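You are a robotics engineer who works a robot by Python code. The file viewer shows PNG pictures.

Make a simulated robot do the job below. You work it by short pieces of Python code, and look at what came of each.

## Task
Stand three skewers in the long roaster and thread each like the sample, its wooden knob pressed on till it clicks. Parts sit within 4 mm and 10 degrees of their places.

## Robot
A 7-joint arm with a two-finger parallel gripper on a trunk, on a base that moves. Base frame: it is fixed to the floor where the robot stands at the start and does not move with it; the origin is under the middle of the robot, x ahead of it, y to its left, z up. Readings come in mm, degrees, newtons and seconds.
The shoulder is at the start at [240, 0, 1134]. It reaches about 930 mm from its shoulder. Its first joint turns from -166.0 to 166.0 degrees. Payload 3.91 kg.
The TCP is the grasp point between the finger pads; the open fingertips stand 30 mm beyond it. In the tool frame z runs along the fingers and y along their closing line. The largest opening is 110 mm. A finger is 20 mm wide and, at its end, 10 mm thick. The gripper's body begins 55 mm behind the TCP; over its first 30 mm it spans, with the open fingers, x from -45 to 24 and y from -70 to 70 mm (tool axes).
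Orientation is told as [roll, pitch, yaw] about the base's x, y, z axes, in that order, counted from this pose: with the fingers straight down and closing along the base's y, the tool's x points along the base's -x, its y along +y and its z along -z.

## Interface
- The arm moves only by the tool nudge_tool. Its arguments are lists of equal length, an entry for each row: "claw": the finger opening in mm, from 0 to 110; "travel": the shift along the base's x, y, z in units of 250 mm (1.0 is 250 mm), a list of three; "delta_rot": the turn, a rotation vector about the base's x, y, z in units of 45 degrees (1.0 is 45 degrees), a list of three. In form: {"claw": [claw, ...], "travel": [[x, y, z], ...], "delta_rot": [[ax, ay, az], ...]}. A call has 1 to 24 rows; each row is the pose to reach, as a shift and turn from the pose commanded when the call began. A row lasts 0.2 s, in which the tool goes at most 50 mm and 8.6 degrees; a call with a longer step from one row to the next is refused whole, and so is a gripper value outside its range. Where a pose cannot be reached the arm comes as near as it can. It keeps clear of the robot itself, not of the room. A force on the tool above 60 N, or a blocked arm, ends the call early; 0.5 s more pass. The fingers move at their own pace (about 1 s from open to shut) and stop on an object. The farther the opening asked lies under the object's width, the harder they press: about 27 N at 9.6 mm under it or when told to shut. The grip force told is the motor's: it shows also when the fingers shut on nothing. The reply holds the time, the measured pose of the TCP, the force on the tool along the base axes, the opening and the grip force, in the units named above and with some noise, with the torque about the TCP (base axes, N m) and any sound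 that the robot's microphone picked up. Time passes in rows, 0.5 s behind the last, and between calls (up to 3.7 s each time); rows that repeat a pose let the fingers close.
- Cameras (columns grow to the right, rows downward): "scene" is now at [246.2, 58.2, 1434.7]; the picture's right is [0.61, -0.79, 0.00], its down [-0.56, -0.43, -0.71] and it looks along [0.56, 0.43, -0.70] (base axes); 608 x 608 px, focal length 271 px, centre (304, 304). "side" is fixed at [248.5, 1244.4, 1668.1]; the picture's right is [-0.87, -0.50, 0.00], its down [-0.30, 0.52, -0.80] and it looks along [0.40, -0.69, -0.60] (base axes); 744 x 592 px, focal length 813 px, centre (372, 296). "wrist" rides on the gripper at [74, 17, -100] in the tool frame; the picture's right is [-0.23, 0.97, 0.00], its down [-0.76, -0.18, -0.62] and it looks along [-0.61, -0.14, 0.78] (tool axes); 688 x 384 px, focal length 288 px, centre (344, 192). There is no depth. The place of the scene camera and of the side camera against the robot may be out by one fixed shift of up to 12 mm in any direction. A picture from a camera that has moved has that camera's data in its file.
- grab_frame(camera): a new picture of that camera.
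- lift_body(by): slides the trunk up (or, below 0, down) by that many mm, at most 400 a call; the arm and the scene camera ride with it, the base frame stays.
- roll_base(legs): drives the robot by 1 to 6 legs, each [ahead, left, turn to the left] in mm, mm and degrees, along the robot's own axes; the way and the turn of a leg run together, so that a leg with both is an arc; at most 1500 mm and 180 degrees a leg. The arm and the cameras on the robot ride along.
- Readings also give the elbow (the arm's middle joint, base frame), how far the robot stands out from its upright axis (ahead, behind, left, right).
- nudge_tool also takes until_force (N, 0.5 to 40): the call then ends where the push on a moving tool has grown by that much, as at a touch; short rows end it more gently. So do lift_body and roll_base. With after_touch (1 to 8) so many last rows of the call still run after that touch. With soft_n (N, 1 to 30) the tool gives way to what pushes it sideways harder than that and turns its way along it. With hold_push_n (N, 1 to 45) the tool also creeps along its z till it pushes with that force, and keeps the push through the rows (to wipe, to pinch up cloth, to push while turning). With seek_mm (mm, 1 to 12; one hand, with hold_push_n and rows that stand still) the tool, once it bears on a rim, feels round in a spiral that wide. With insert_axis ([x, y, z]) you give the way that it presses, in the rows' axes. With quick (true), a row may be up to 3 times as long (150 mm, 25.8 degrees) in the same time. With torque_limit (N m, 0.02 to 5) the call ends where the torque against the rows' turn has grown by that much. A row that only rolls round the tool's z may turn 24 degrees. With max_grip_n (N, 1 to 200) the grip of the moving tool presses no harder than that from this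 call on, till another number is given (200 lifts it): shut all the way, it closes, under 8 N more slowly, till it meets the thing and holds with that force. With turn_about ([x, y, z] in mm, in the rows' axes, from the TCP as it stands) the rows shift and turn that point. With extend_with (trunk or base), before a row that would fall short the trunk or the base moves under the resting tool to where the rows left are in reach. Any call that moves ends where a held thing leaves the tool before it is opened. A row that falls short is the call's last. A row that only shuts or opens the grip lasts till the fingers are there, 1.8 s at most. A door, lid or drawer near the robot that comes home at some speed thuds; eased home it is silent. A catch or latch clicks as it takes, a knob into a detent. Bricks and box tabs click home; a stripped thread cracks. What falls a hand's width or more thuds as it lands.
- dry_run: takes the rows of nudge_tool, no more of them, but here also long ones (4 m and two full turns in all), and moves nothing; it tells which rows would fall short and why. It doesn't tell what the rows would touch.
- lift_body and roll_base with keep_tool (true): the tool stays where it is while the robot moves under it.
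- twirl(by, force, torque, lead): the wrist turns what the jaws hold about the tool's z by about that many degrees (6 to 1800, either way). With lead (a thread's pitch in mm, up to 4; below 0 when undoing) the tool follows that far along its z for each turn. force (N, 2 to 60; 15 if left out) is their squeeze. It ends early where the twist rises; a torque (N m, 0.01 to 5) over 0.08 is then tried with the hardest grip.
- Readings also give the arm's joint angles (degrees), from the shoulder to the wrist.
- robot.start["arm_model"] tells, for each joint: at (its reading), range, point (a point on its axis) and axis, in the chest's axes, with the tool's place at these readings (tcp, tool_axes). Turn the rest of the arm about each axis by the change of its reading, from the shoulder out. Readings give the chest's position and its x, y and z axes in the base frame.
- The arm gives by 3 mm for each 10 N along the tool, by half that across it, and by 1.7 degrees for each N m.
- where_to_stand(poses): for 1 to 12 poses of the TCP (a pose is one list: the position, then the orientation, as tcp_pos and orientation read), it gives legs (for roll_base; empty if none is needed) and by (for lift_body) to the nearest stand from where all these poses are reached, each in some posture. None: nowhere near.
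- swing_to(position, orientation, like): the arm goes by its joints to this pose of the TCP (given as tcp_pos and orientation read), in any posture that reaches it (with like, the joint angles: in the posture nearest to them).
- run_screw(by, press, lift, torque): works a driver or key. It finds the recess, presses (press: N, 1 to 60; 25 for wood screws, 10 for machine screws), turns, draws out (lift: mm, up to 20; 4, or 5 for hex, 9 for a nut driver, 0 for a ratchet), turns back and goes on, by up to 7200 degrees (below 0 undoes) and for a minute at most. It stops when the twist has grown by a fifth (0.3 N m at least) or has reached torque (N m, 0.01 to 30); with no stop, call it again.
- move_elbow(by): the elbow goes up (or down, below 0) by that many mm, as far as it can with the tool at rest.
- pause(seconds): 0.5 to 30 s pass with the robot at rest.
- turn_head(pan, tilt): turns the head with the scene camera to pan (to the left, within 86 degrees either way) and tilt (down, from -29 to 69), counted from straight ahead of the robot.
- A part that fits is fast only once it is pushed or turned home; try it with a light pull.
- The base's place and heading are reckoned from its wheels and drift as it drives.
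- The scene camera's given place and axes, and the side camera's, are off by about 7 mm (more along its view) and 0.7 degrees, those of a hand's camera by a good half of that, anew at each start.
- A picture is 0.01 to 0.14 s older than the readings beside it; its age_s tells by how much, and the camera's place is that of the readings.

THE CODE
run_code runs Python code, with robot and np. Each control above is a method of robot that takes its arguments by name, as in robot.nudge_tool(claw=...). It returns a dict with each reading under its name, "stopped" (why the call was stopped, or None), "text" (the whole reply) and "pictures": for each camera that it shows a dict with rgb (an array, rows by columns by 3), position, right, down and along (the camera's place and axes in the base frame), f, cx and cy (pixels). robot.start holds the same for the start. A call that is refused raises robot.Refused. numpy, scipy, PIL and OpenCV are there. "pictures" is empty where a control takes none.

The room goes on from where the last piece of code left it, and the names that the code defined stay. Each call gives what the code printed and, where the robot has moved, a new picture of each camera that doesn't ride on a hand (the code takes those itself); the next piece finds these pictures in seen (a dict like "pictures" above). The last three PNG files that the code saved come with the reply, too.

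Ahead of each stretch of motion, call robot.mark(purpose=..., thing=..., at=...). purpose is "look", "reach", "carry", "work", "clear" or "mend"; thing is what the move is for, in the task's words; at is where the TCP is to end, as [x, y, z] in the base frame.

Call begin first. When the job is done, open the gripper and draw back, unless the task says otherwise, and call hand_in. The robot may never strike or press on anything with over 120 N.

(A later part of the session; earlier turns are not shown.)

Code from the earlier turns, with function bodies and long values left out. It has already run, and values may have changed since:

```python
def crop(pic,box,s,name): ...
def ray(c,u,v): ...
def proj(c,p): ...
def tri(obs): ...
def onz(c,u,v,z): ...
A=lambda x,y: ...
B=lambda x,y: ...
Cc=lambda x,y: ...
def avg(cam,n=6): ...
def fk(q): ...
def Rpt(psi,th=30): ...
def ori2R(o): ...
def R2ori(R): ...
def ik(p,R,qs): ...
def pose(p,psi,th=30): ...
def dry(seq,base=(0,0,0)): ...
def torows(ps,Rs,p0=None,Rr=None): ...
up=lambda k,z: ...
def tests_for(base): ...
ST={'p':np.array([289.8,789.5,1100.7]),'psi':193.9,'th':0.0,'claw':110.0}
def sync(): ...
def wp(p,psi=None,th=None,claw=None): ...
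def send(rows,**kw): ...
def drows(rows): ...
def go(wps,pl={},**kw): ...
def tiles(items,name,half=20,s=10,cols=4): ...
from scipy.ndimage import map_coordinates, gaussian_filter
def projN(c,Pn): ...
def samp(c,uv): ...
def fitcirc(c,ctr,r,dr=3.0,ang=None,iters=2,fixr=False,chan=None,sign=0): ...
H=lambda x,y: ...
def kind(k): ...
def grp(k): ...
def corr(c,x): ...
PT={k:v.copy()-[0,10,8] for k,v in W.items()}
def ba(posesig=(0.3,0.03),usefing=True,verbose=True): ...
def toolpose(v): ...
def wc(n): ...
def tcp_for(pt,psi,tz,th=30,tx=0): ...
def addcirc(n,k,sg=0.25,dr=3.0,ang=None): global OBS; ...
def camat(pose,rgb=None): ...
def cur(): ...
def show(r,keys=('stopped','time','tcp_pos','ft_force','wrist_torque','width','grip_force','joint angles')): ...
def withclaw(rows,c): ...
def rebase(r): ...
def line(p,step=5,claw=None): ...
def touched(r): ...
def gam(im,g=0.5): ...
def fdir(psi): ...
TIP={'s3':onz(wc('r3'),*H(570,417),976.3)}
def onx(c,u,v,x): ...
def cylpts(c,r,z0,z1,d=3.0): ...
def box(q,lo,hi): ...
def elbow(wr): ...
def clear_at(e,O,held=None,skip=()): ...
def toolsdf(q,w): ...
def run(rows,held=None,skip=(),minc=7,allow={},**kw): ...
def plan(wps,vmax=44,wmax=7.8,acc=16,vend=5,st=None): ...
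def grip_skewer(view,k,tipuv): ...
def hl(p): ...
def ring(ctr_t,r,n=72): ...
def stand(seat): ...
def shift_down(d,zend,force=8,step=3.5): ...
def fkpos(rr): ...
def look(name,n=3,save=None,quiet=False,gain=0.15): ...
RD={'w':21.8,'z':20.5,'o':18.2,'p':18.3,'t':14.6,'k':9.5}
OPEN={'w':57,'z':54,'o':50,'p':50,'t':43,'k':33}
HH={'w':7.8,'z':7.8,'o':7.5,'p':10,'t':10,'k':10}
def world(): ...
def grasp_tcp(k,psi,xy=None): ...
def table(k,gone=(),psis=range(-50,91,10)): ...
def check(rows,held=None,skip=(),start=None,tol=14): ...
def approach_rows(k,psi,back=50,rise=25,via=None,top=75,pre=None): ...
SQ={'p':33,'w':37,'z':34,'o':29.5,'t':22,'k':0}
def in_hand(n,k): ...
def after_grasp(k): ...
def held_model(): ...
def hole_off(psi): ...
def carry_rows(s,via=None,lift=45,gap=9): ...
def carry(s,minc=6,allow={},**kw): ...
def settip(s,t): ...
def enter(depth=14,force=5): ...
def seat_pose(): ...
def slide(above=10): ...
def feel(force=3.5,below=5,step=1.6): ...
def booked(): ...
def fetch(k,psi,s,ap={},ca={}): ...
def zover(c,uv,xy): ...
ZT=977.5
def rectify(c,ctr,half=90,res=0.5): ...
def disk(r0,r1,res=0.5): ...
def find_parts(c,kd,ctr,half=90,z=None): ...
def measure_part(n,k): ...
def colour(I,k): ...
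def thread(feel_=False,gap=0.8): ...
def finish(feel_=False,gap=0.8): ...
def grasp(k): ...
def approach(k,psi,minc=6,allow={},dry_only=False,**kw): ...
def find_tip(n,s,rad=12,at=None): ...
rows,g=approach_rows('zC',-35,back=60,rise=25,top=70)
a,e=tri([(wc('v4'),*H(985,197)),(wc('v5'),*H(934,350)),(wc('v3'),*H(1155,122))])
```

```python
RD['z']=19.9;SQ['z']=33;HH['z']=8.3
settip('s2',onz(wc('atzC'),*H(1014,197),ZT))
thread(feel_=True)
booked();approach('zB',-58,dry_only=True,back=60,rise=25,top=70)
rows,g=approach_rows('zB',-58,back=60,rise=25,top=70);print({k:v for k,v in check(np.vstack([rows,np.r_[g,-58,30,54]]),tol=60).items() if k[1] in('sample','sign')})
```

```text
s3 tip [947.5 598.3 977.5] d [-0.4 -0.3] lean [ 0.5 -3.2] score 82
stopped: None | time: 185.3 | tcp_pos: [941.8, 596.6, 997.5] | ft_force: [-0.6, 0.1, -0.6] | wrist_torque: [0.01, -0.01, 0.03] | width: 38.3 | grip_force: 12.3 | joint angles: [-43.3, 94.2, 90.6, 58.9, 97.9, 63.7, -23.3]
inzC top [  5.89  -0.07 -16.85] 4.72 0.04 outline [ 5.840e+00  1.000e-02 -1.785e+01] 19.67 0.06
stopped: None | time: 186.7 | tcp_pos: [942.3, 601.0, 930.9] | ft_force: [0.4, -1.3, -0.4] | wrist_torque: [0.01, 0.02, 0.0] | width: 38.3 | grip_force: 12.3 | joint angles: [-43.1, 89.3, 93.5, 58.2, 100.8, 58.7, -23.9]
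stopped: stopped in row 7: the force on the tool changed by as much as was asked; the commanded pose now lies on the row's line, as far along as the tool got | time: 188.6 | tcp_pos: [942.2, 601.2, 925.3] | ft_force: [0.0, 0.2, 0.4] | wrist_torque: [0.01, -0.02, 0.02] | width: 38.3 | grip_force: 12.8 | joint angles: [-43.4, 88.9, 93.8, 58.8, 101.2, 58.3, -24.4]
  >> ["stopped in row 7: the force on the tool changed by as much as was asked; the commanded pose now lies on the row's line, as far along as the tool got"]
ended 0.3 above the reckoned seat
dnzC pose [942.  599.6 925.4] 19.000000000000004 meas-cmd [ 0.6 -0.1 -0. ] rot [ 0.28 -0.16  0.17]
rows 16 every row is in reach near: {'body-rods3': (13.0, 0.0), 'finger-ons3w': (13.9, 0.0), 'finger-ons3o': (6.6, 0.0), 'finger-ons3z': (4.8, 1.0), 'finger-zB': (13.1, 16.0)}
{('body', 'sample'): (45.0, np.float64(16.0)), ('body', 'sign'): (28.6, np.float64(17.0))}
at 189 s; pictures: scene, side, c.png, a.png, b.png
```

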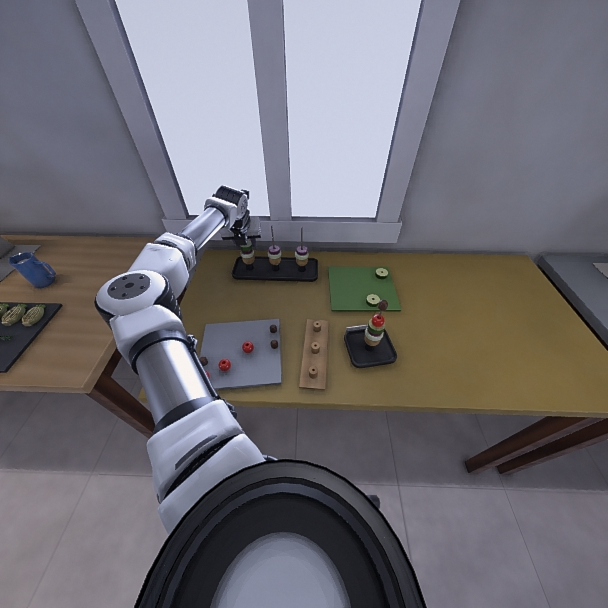

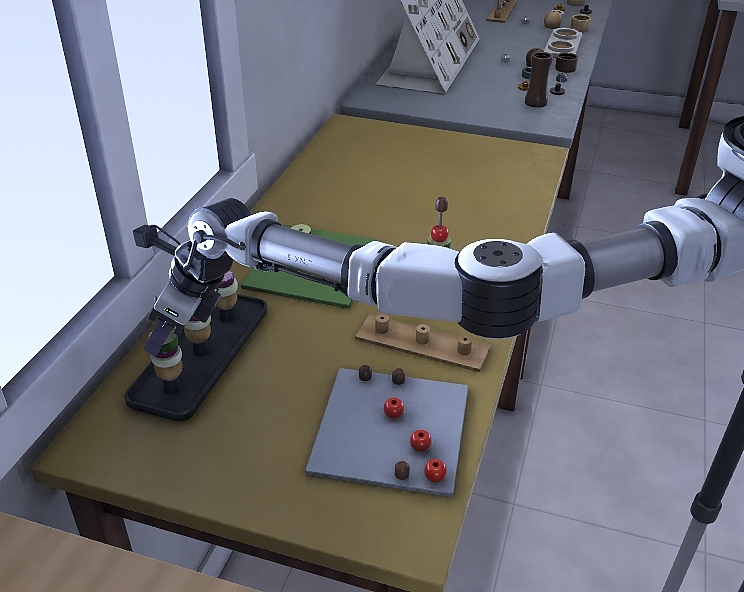

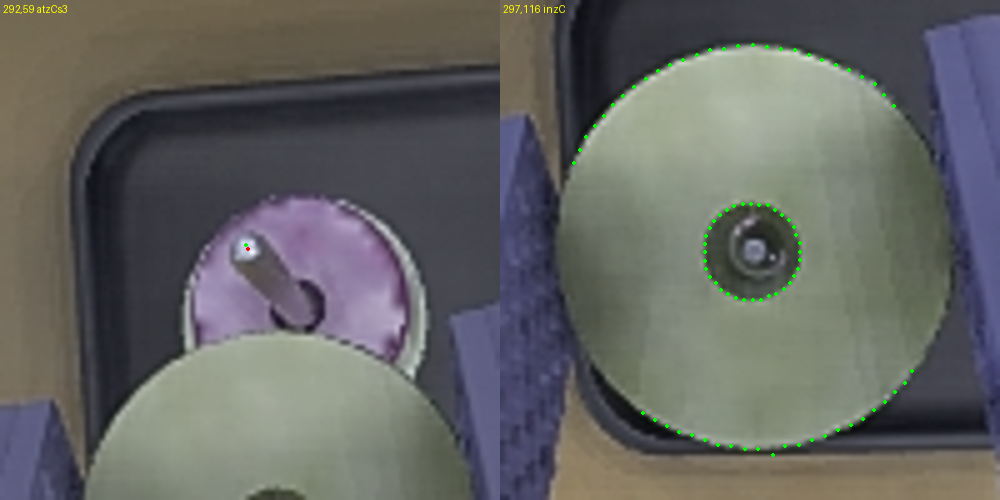

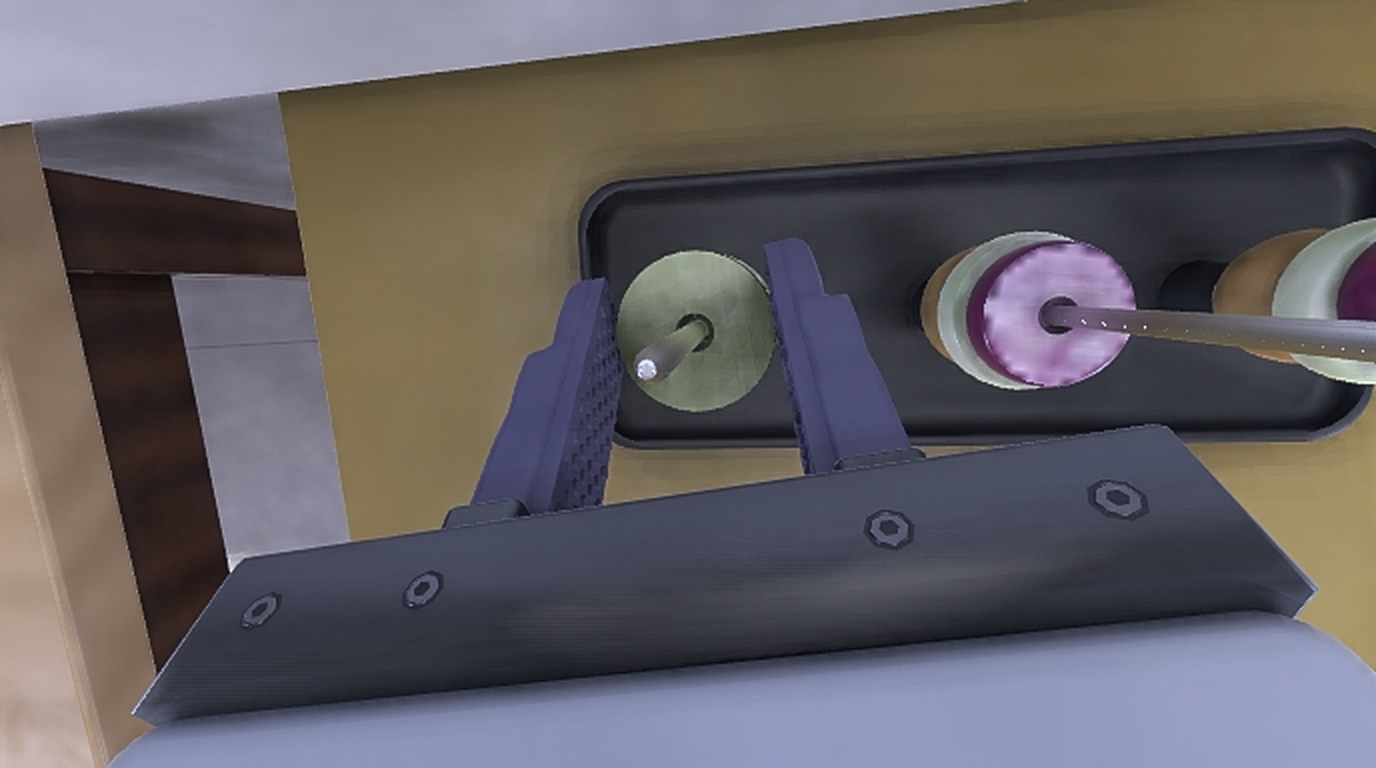

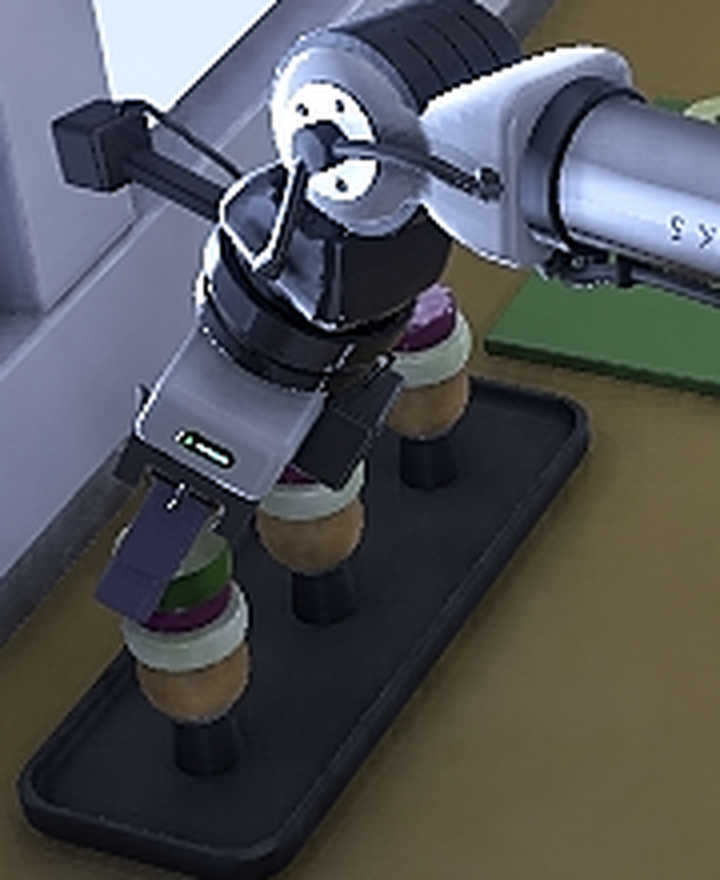

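```python
settip('s3',onz(wc('dnzC'),*H(646,369),ZT))
fetch('zB',-58,'s2',ap=dict(back=60,rise=25,top=70))
```

```text
rows 16 every row is in reach near: {'finger-ons3w': (13.9, 0.0), 'finger-ons3o': (6.6, 0.0), 'finger-ons3z': (4.8, 1.0), 'finger-zB': (13.1, 16.0)}
stopped: None | time: 193.0 | tcp_pos: [880.1, 185.8, 867.1] | ft_force: [0.6, 0.6, 0.5] | wrist_torque: [-0.01, 0.02, -0.02] | width: 54.4 | grip_force: 0.1 | joint angles: [-31.7, 81.6, 94.5, 86.9, 88.9, 56.6, 19.1]
prezB pose [878.8 185.4 866.9] -58.0 meas-cmd [ 1.9 -0.6  0.2] rot [ 0.33 -0.02  0.16]
zB seen at [880.4 180.  824.9] d [-1.1  1. ] r 4.69 rms 0.05 score 0.58
near {}
stopped: None | time: 195.1 | tcp_pos: [875.5, 187.7, 841.6] | ft_force: [0.3, 0.3, -0.1] | wrist_torque: [0.04, -0.02, -0.04] | width: 36.5 | grip_force: 9.3 | joint angles: [-32.4, 79.5, 96.1, 86.7, 90.2, 54.6, 20.1]
gotzB pose [875.2 187.8 841.4] -58.0 meas-cmd [-0.2  0.6 -1.5] rot [-0.26 -0.19  0.11]
gotzB top [  9.9   -0.08 -16.5 ] 4.71 0.05 outline [  9.84   0.02 -17.5 ] 19.57 0.05
rows 15 near: {'held-rods2': 13.4}
stopped: None | time: 198.6 | tcp_pos: [926.1, 504.9, 1019.1] | ft_force: [0.5, -0.6, -0.5] | wrist_torque: [0.0, 0.01, 0.04] | width: 36.7 | grip_force: 9.1 | joint angles: [-45.7, 99.0, 92.3, 76.0, 97.4, 64.6, -34.2]
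atzB pose [ 926.1  503.6 1018.4] 14.0 meas-cmd [ 2.5 -0.8  0.4] rot [0.28 0.02 0.37]
atzB top [  9.89  -0.09 -16.5 ] 4.71 0.04 outline [  9.76   0.02 -17.5 ] 19.63 0.07
s2 tip [964.6 513.5 977.5] d [ 1.1 -0.6] lean [ 0.5 -0.4] score 100
at 199 s; pictures: scene, side, a.png, b.png, c.png
```

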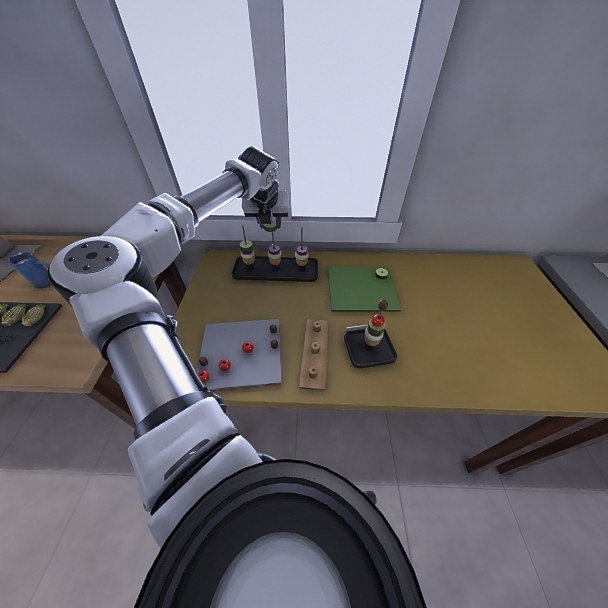

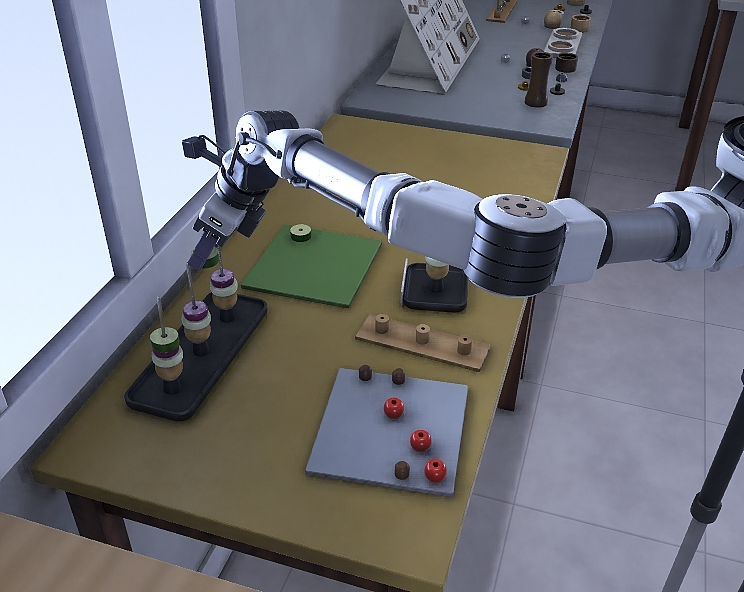

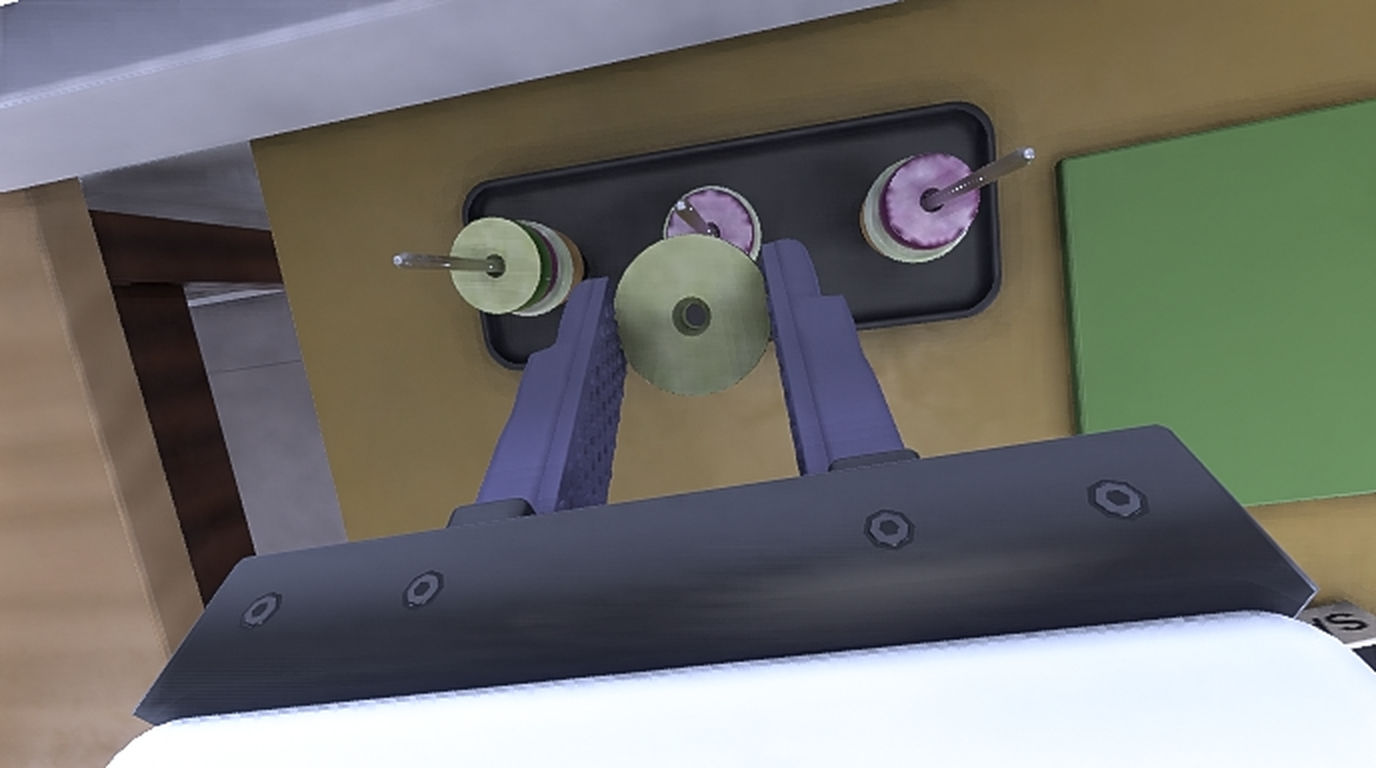

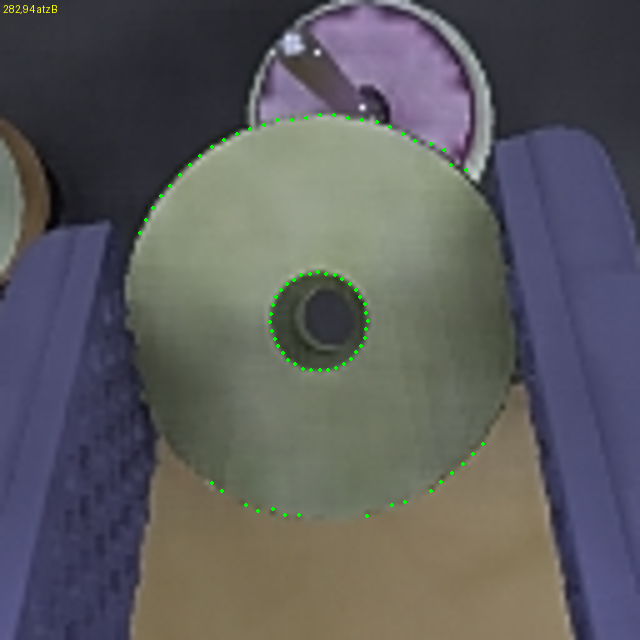

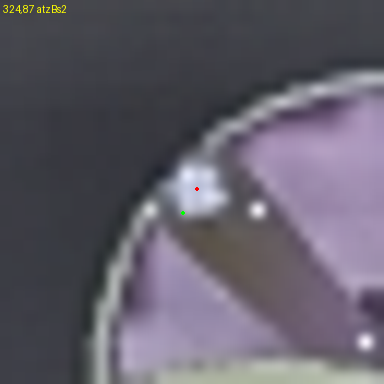

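```python
settip('s1',onz(wc('atzB'),*H(1029,154),ZT));settip('s3',onz(wc('atzB'),*H(399,261),ZT))
thread(gap=0.8)
SQ['z']=31.5
booked();approach('zA',-10,dry_only=True,back=60,rise=20,top=70)
```

```text
s2 tip [964.6 513.5 977.5] d [ 1.1 -0.6] lean [ 0.5 -0.4] score 100
stopped: None | time: 201.2 | tcp_pos: [952.7, 512.8, 994.8] | ft_force: [-0.2, 0.5, 0.0] | wrist_torque: [-0.02, -0.03, -0.05] | width: 36.7 | grip_force: 8.9 | joint angles: [-41.1, 96.3, 93.6, 67.5, 97.7, 62.7, -30.2]
inzB top [  9.87  -0.07 -16.5 ] 4.7 0.05 outline [  9.83   0.03 -17.5 ] 19.62 0.06
stopped: None | time: 202.7 | tcp_pos: [953.5, 513.0, 927.0] | ft_force: [0.2, -0.4, -0.3] | wrist_torque: [0.01, -0.02, -0.02] | width: 36.7 | grip_force: 9.2 | joint angles: [-40.8, 91.2, 97.0, 67.2, 101.4, 57.6, -31.7]
dnzB pose [954.4 512.1 926.4] 14.0 meas-cmd [-0.2  0.7  1. ] rot [-0.13 -0.08  0.32]
rows 13 every row is in reach near: {'finger-ons2o': (7.1, 0.0), 'finger-ons2z': (3.8, 1.0), 'finger-zA': (13.1, 13.0)}
at 203 s; pictures: scene, side, c.png, a.png, b.png
```

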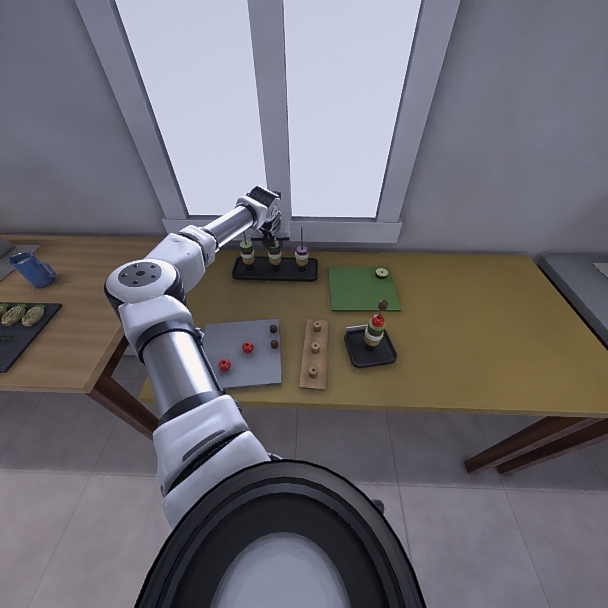

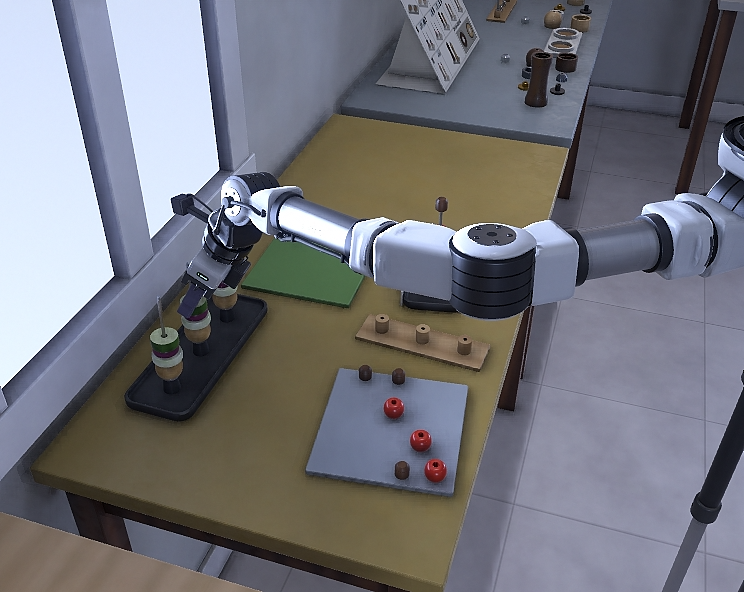

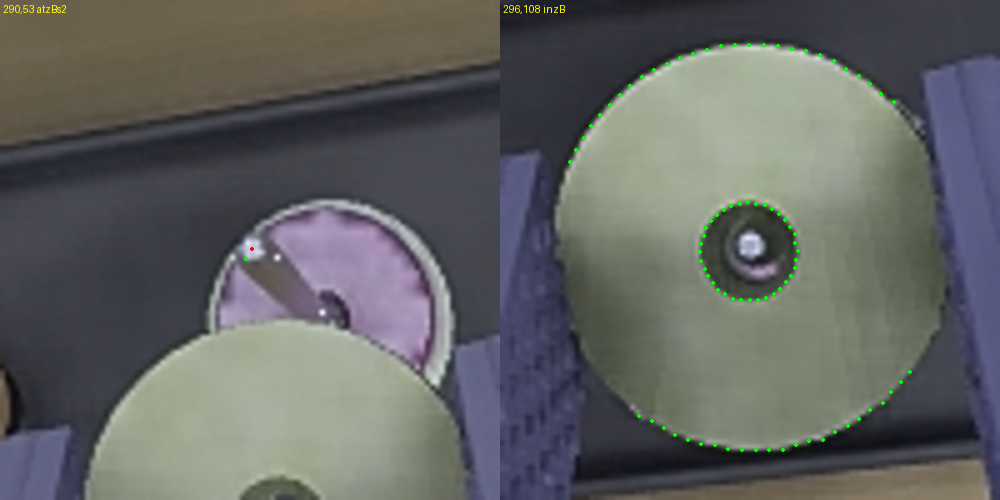

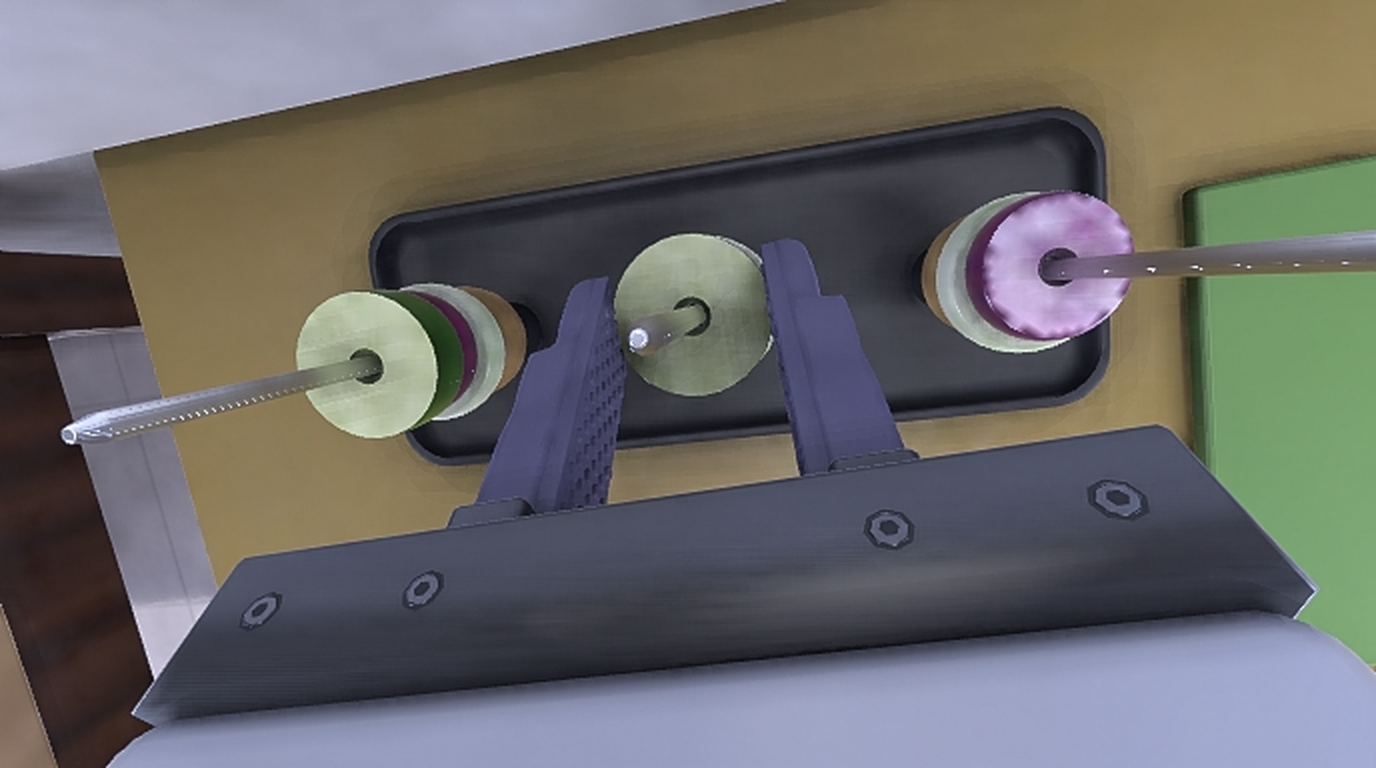

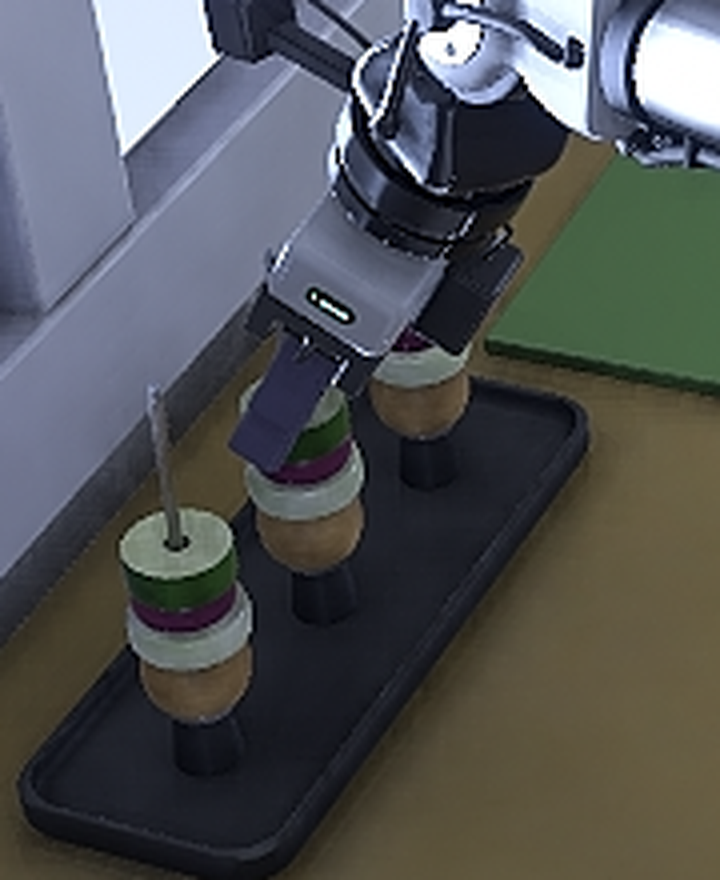

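```python
settip('s2',onz(wc('dnzB'),*H(638,338),ZT))
fetch('zA',-10,'s1',ap=dict(back=60,rise=20,top=70))
```

```text
rows 13 every row is in reach near: {'finger-ons2o': (7.1, 0.0), 'finger-ons2z': (3.8, 1.0), 'finger-zA': (13.1, 13.0)}
stopped: None | time: 206.4 | tcp_pos: [1003.1, 163.7, 865.8] | ft_force: [-0.1, -0.3, -0.5] | wrist_torque: [0.01, 0.02, 0.01] | width: 53.7 | grip_force: 0.0 | joint angles: [-10.7, 85.1, 98.0, 62.7, 107.9, 55.1, -35.4]
prezA pose [1002.4  162.2  866. ] -10.000000000000002 meas-cmd [-1.2  1.2 -0.9] rot [ 0.18 -0.04  0.43]
zA seen at [1011.3  160.2  824.9] d [-0.4  0.5] r 4.72 rms 0.05 score 0.55
near {}
stopped: None | time: 208.6 | tcp_pos: [1004.1, 162.9, 841.6] | ft_force: [0.7, 0.5, 0.8] | wrist_torque: [0.0, -0.01, 0.0] | width: 37.6 | grip_force: 16.0 | joint angles: [-9.9, 83.3, 98.9, 60.9, 108.9, 53.3, -35.3]
gotzA pose [1004.   161.8  842.4] -10.000000000000002 meas-cmd [ 0.5  0.7 -0.8] rot [ 0.17 -0.16  0.43]
gotzA top [  7.74  -0.03 -17.55] 4.7 0.04 outline [  7.66   0.07 -18.55] 19.6 0.05
rows 12 near: {'held-rods1': 13.4}
stopped: None | time: 211.4 | tcp_pos: [942.3, 417.1, 1016.7] | ft_force: [-0.1, 0.3, -0.2] | wrist_torque: [0.02, 0.01, 0.02] | width: 37.6 | grip_force: 15.6 | joint angles: [-39.3, 98.1, 91.1, 78.9, 101.1, 67.3, -41.7]
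atzA pose [ 942.4  416.7 1018. ] 12.0 meas-cmd [-0.8 -0.4 -1.3] rot [-0.07  0.13  0.29]
atzA top [  7.74  -0.05 -17.55] 4.71 0.05 outline [  7.62   0.06 -18.55] 19.64 0.1
s1 tip [980.8 425.7 977.5] d [0.  0.6] lean [-0.1  0.5] score 102
at 211 s; pictures: scene, side, a.png, b.png, c.png
```

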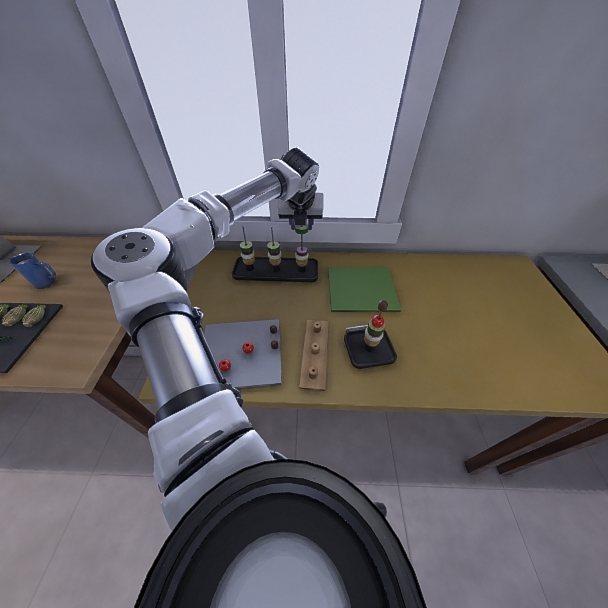

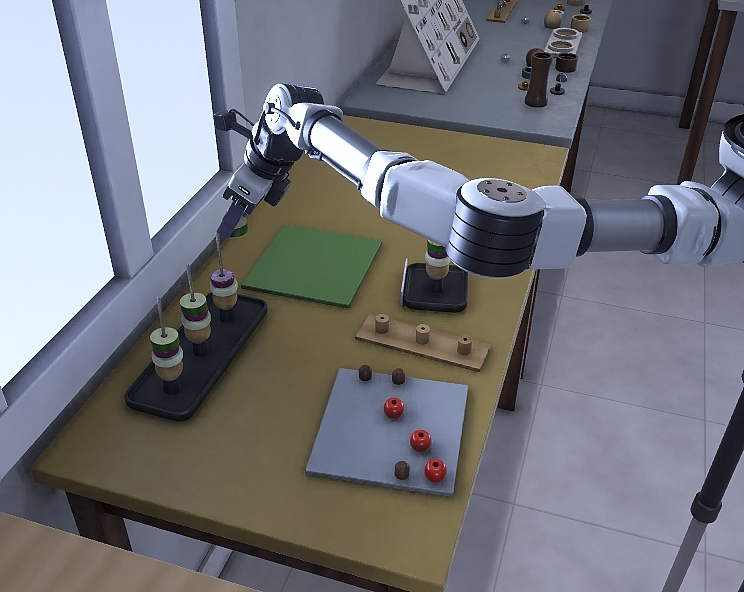

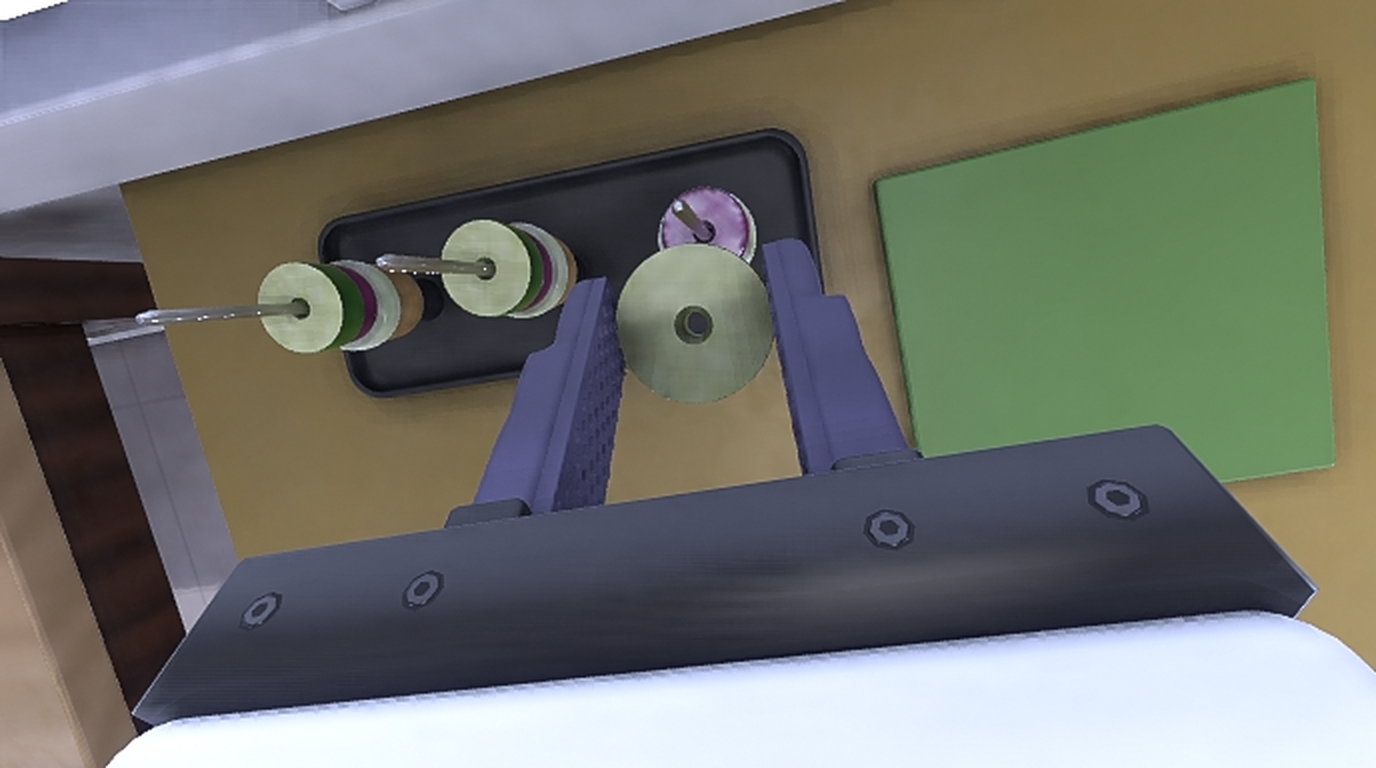

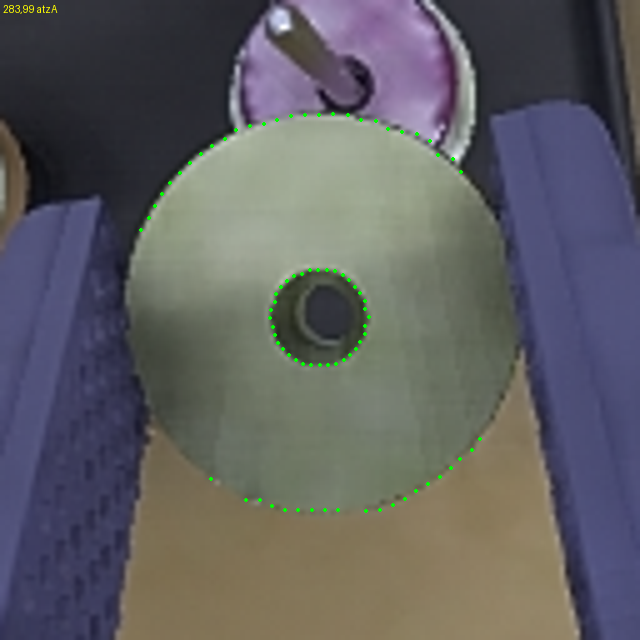

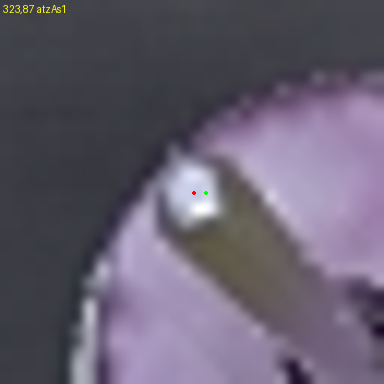

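```python
settip('s2',onz(wc('atzA'),*H(380,263),ZT))
thread(gap=0.8)
booked()
for k in ('tB','tC'): print(k,fitcirc(wc('v1'),PT[k]-[0,0,12.5],14.6,dr=2.5)[:3])
RD['t']=14.8;OPEN['t']=43
table('tA',psis=range(-10,61,10));table('tB',('tA',),psis=range(-30,101,10));table('tC',('tA',),psis=range(-30,101,10));table('tC',('tA','tB'),psis=range(-30,101,10));table('tB',('tA','tC'),psis=range(-30,101,10))
lead=[(ST['p']+[-60,0,20],12),([750,480,940],30)]
for k in ('tB','tC','kC'):
    print(k,[(psi,dry(lead+[(grasp_tcp(k,psi)+[0,0,75],psi),(grasp_tcp(k,psi),psi)])[:9]) for psi in (0,20,30,40,50,70,90)])
```

```text
s1 tip [980.8 425.7 977.5] d [0.  0.6] lean [-0.1  0.5] score 102
stopped: None | time: 214.0 | tcp_pos: [972.6, 424.7, 995.4] | ft_force: [-0.4, -0.1, 0.1] | wrist_torque: [-0.01, -0.01, 0.0] | width: 37.6 | grip_force: 16.1 | joint angles: [-34.5, 95.6, 92.4, 69.7, 101.5, 65.1, -37.3]
inzA top [  7.74  -0.04 -17.55] 4.7 0.05 outline [  7.66   0.08 -18.55] 19.64 0.06
stopped: None | time: 215.4 | tcp_pos: [972.4, 425.8, 927.3] | ft_force: [-0.3, 0.0, 0.3] | wrist_torque: [0.0, -0.02, 0.01] | width: 37.6 | grip_force: 15.4 | joint angles: [-34.4, 90.6, 96.1, 69.8, 105.8, 60.1, -39.3]
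dnzA pose [973.1 424.5 926.8] 12.0 meas-cmd [-0.3  1.   0.3] rot [-0.11  0.14  0.28]
tB (array([569.76321181, 518.84542381, 819.80020431]), np.float64(14.436102960830532), 0.11602136969460464)
tC (array([528.63920419, 556.4527252 , 819.80020431]), np.float64(14.397598306900827), 0.08972681531603754)
tA -10:24 0:23 10:22 20:18 30:16 40:17 50:18 60:19
tB -30:9 -20:8 -10:11 0:8 10:3 20:1 30:1 40:6 50:8 60:7 70:6 80:7 90:11 100:16
tC -30:2 -20:6 -10:11 0:13 10:8 20:6 30:6 40:8 50:7 60:4 70:1 80:2 90:1 100:0
tC -30:2 -20:6 -10:11 0:15 10:19 20:24 30:26 40:22 50:18 60:14 70:9 80:4 90:1 100:0
tB -30:9 -20:8 -10:11 0:15 10:15 20:14 30:13 40:16 50:20 60:26 70:30 80:34 90:39 100:36
tB [(0, 'every row'), (20, 'every row'), (30, 'every row'), (40, 'every row'), (50, 'every row'), (70, 'every row'), (90, 'every row')]
tC [(0, 'every row'), (20, 'every row'), (30, 'every row'), (40, 'every row'), (50, 'every row'), (70, 'every row'), (90, 'every row')]
kC [(0, 'every row'), (20, 'every row'), (30, 'every row'), (40, 'every row'), (50, 'every row'), (70, 'every row'), (90, 'every row')]
at 215 s; pictures: scene, side, c.png, a.png, b.png
```

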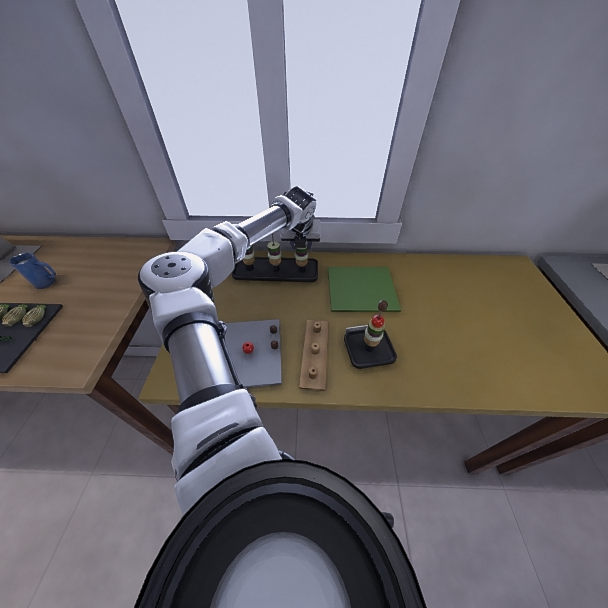

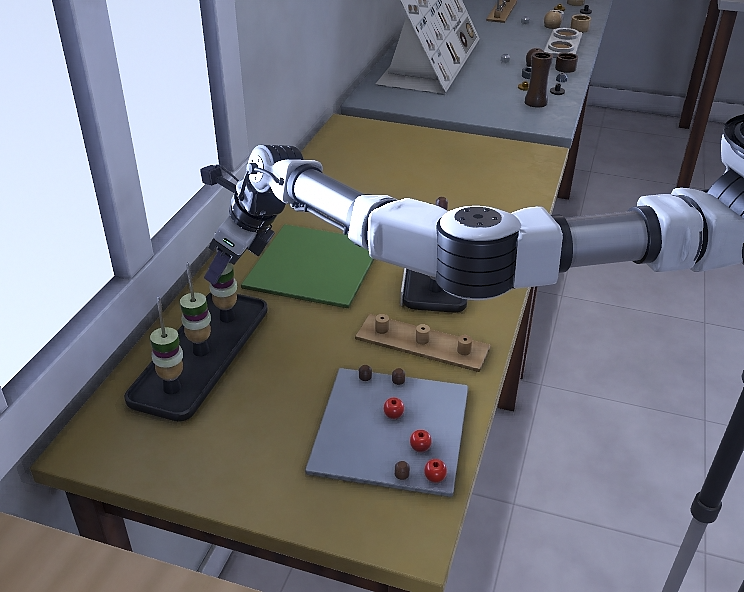

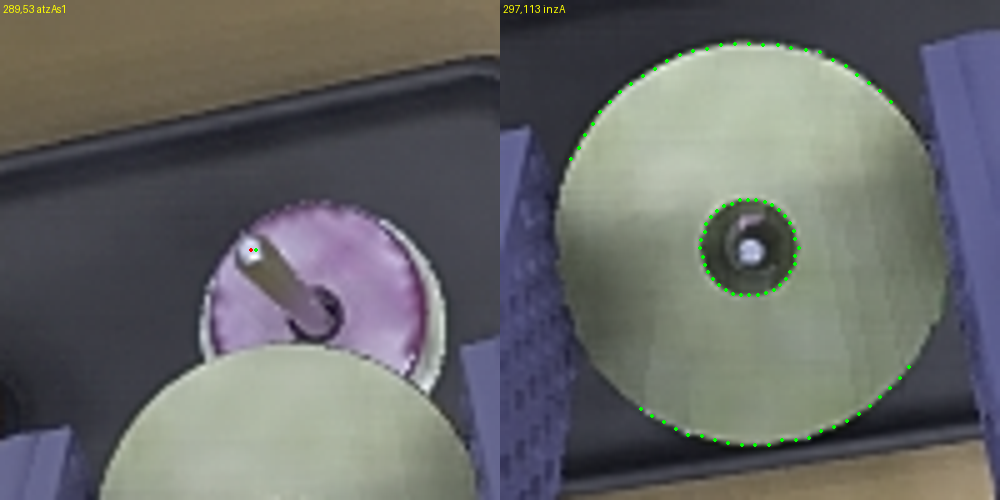

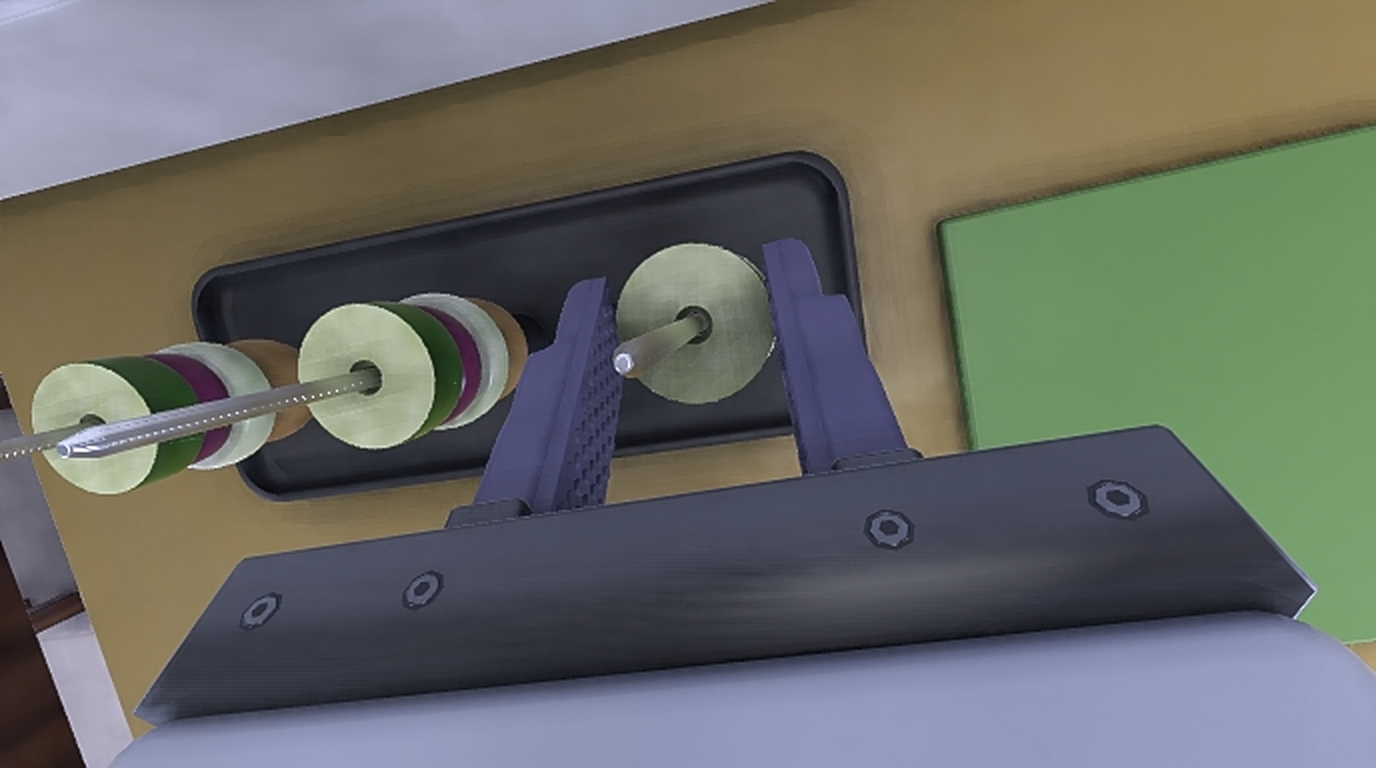

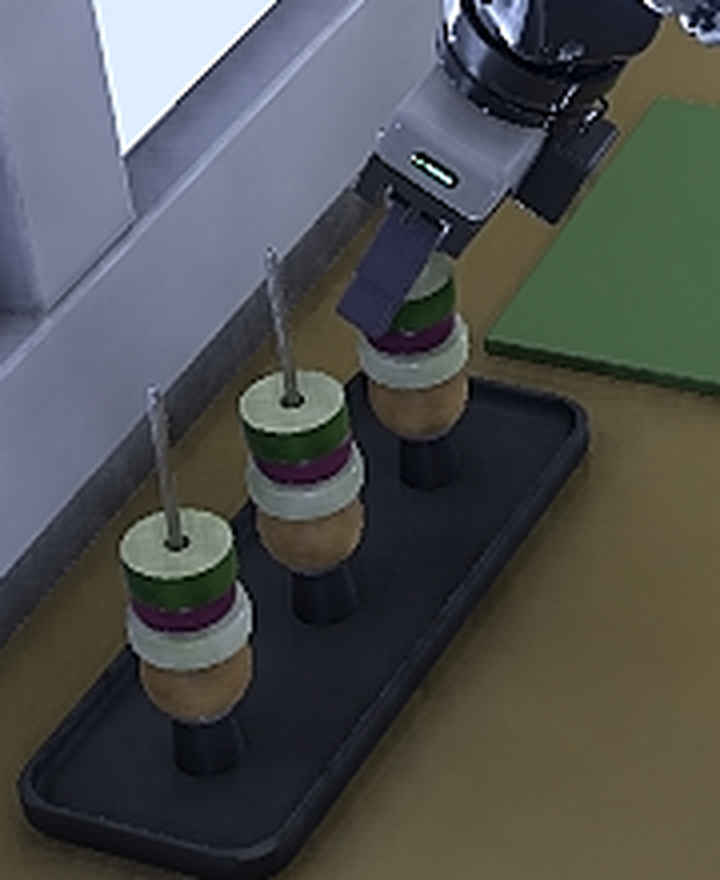

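```python
RD['t']=14.5;SQ['t']=21.5
settip('s1',onz(wc('dnzA'),*H(624,362),ZT))
fetch('tA',12,'s1',ap=dict(rise=15,top=70))
```

```text
rows 12 every row is in reach near: {'finger-ons1o': (7.2, 0.0), 'finger-ons1z': (4.0, 2.0), 'finger-tA': (8.6, 12.0)}
stopped: None | time: 219.1 | tcp_pos: [624.6, 482.1, 868.1] | ft_force: [0.2, 0.7, -0.4] | wrist_torque: [0.01, 0.0, 0.02] | width: 43.3 | grip_force: 0.0 | joint angles: [-89.7, 91.8, 107.5, 134.3, 125.9, 56.2, -54.2]
pretA pose [623.6 480.5 867.2] 12.0 meas-cmd [-1.1 -1.9 -0.7] rot [ 0.08 -0.07  0.35]
tA seen at [633.3 484.3 832.3] d [-1.   0.1] r 4.73 rms 0.06 score 0.59
near {}
stopped: None | time: 221.5 | tcp_pos: [625.2, 483.9, 842.2] | ft_force: [-0.4, -0.1, 0.6] | wrist_torque: [0.04, -0.01, -0.01] | width: 28.4 | grip_force: 18.4 | joint angles: [-89.2, 89.8, 110.8, 132.6, 129.7, 55.0, -54.7]
gottA pose [624.7 482.9 841.7] 12.0 meas-cmd [0.8 0.  0.6] rot [ 0.07 -0.1   0.25]
gottA top [ 9.24  0.15 -9.38] 4.77 0.05 outline [  8.88   0.4  -21.83] 15.13 0.08
rows 13 near: {'held-rods1': 12.8}
stopped: None | time: 224.6 | tcp_pos: [949.9, 420.3, 1022.1] | ft_force: [0.6, 0.6, -0.5] | wrist_torque: [-0.02, 0.0, 0.0] | width: 28.5 | grip_force: 15.7 | joint angles: [-38.2, 98.9, 91.8, 76.5, 99.9, 66.6, -40.5]
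attA pose [ 949.2  419.5 1022. ] 12.0 meas-cmd [ 1.7 -1.4  1.4] rot [ 0.02 -0.08  0.3 ]
attA top [ 9.25  0.15 -9.38] 4.79 0.05 outline [  9.43   0.59 -21.83] 15.01 0.11
s1 tip [979.8 423.6 977.5] d [-0.7 -4.2] lean [-1.1 -1.6] score 75
at 225 s; pictures: scene, side, a.png, b.png, c.png
```

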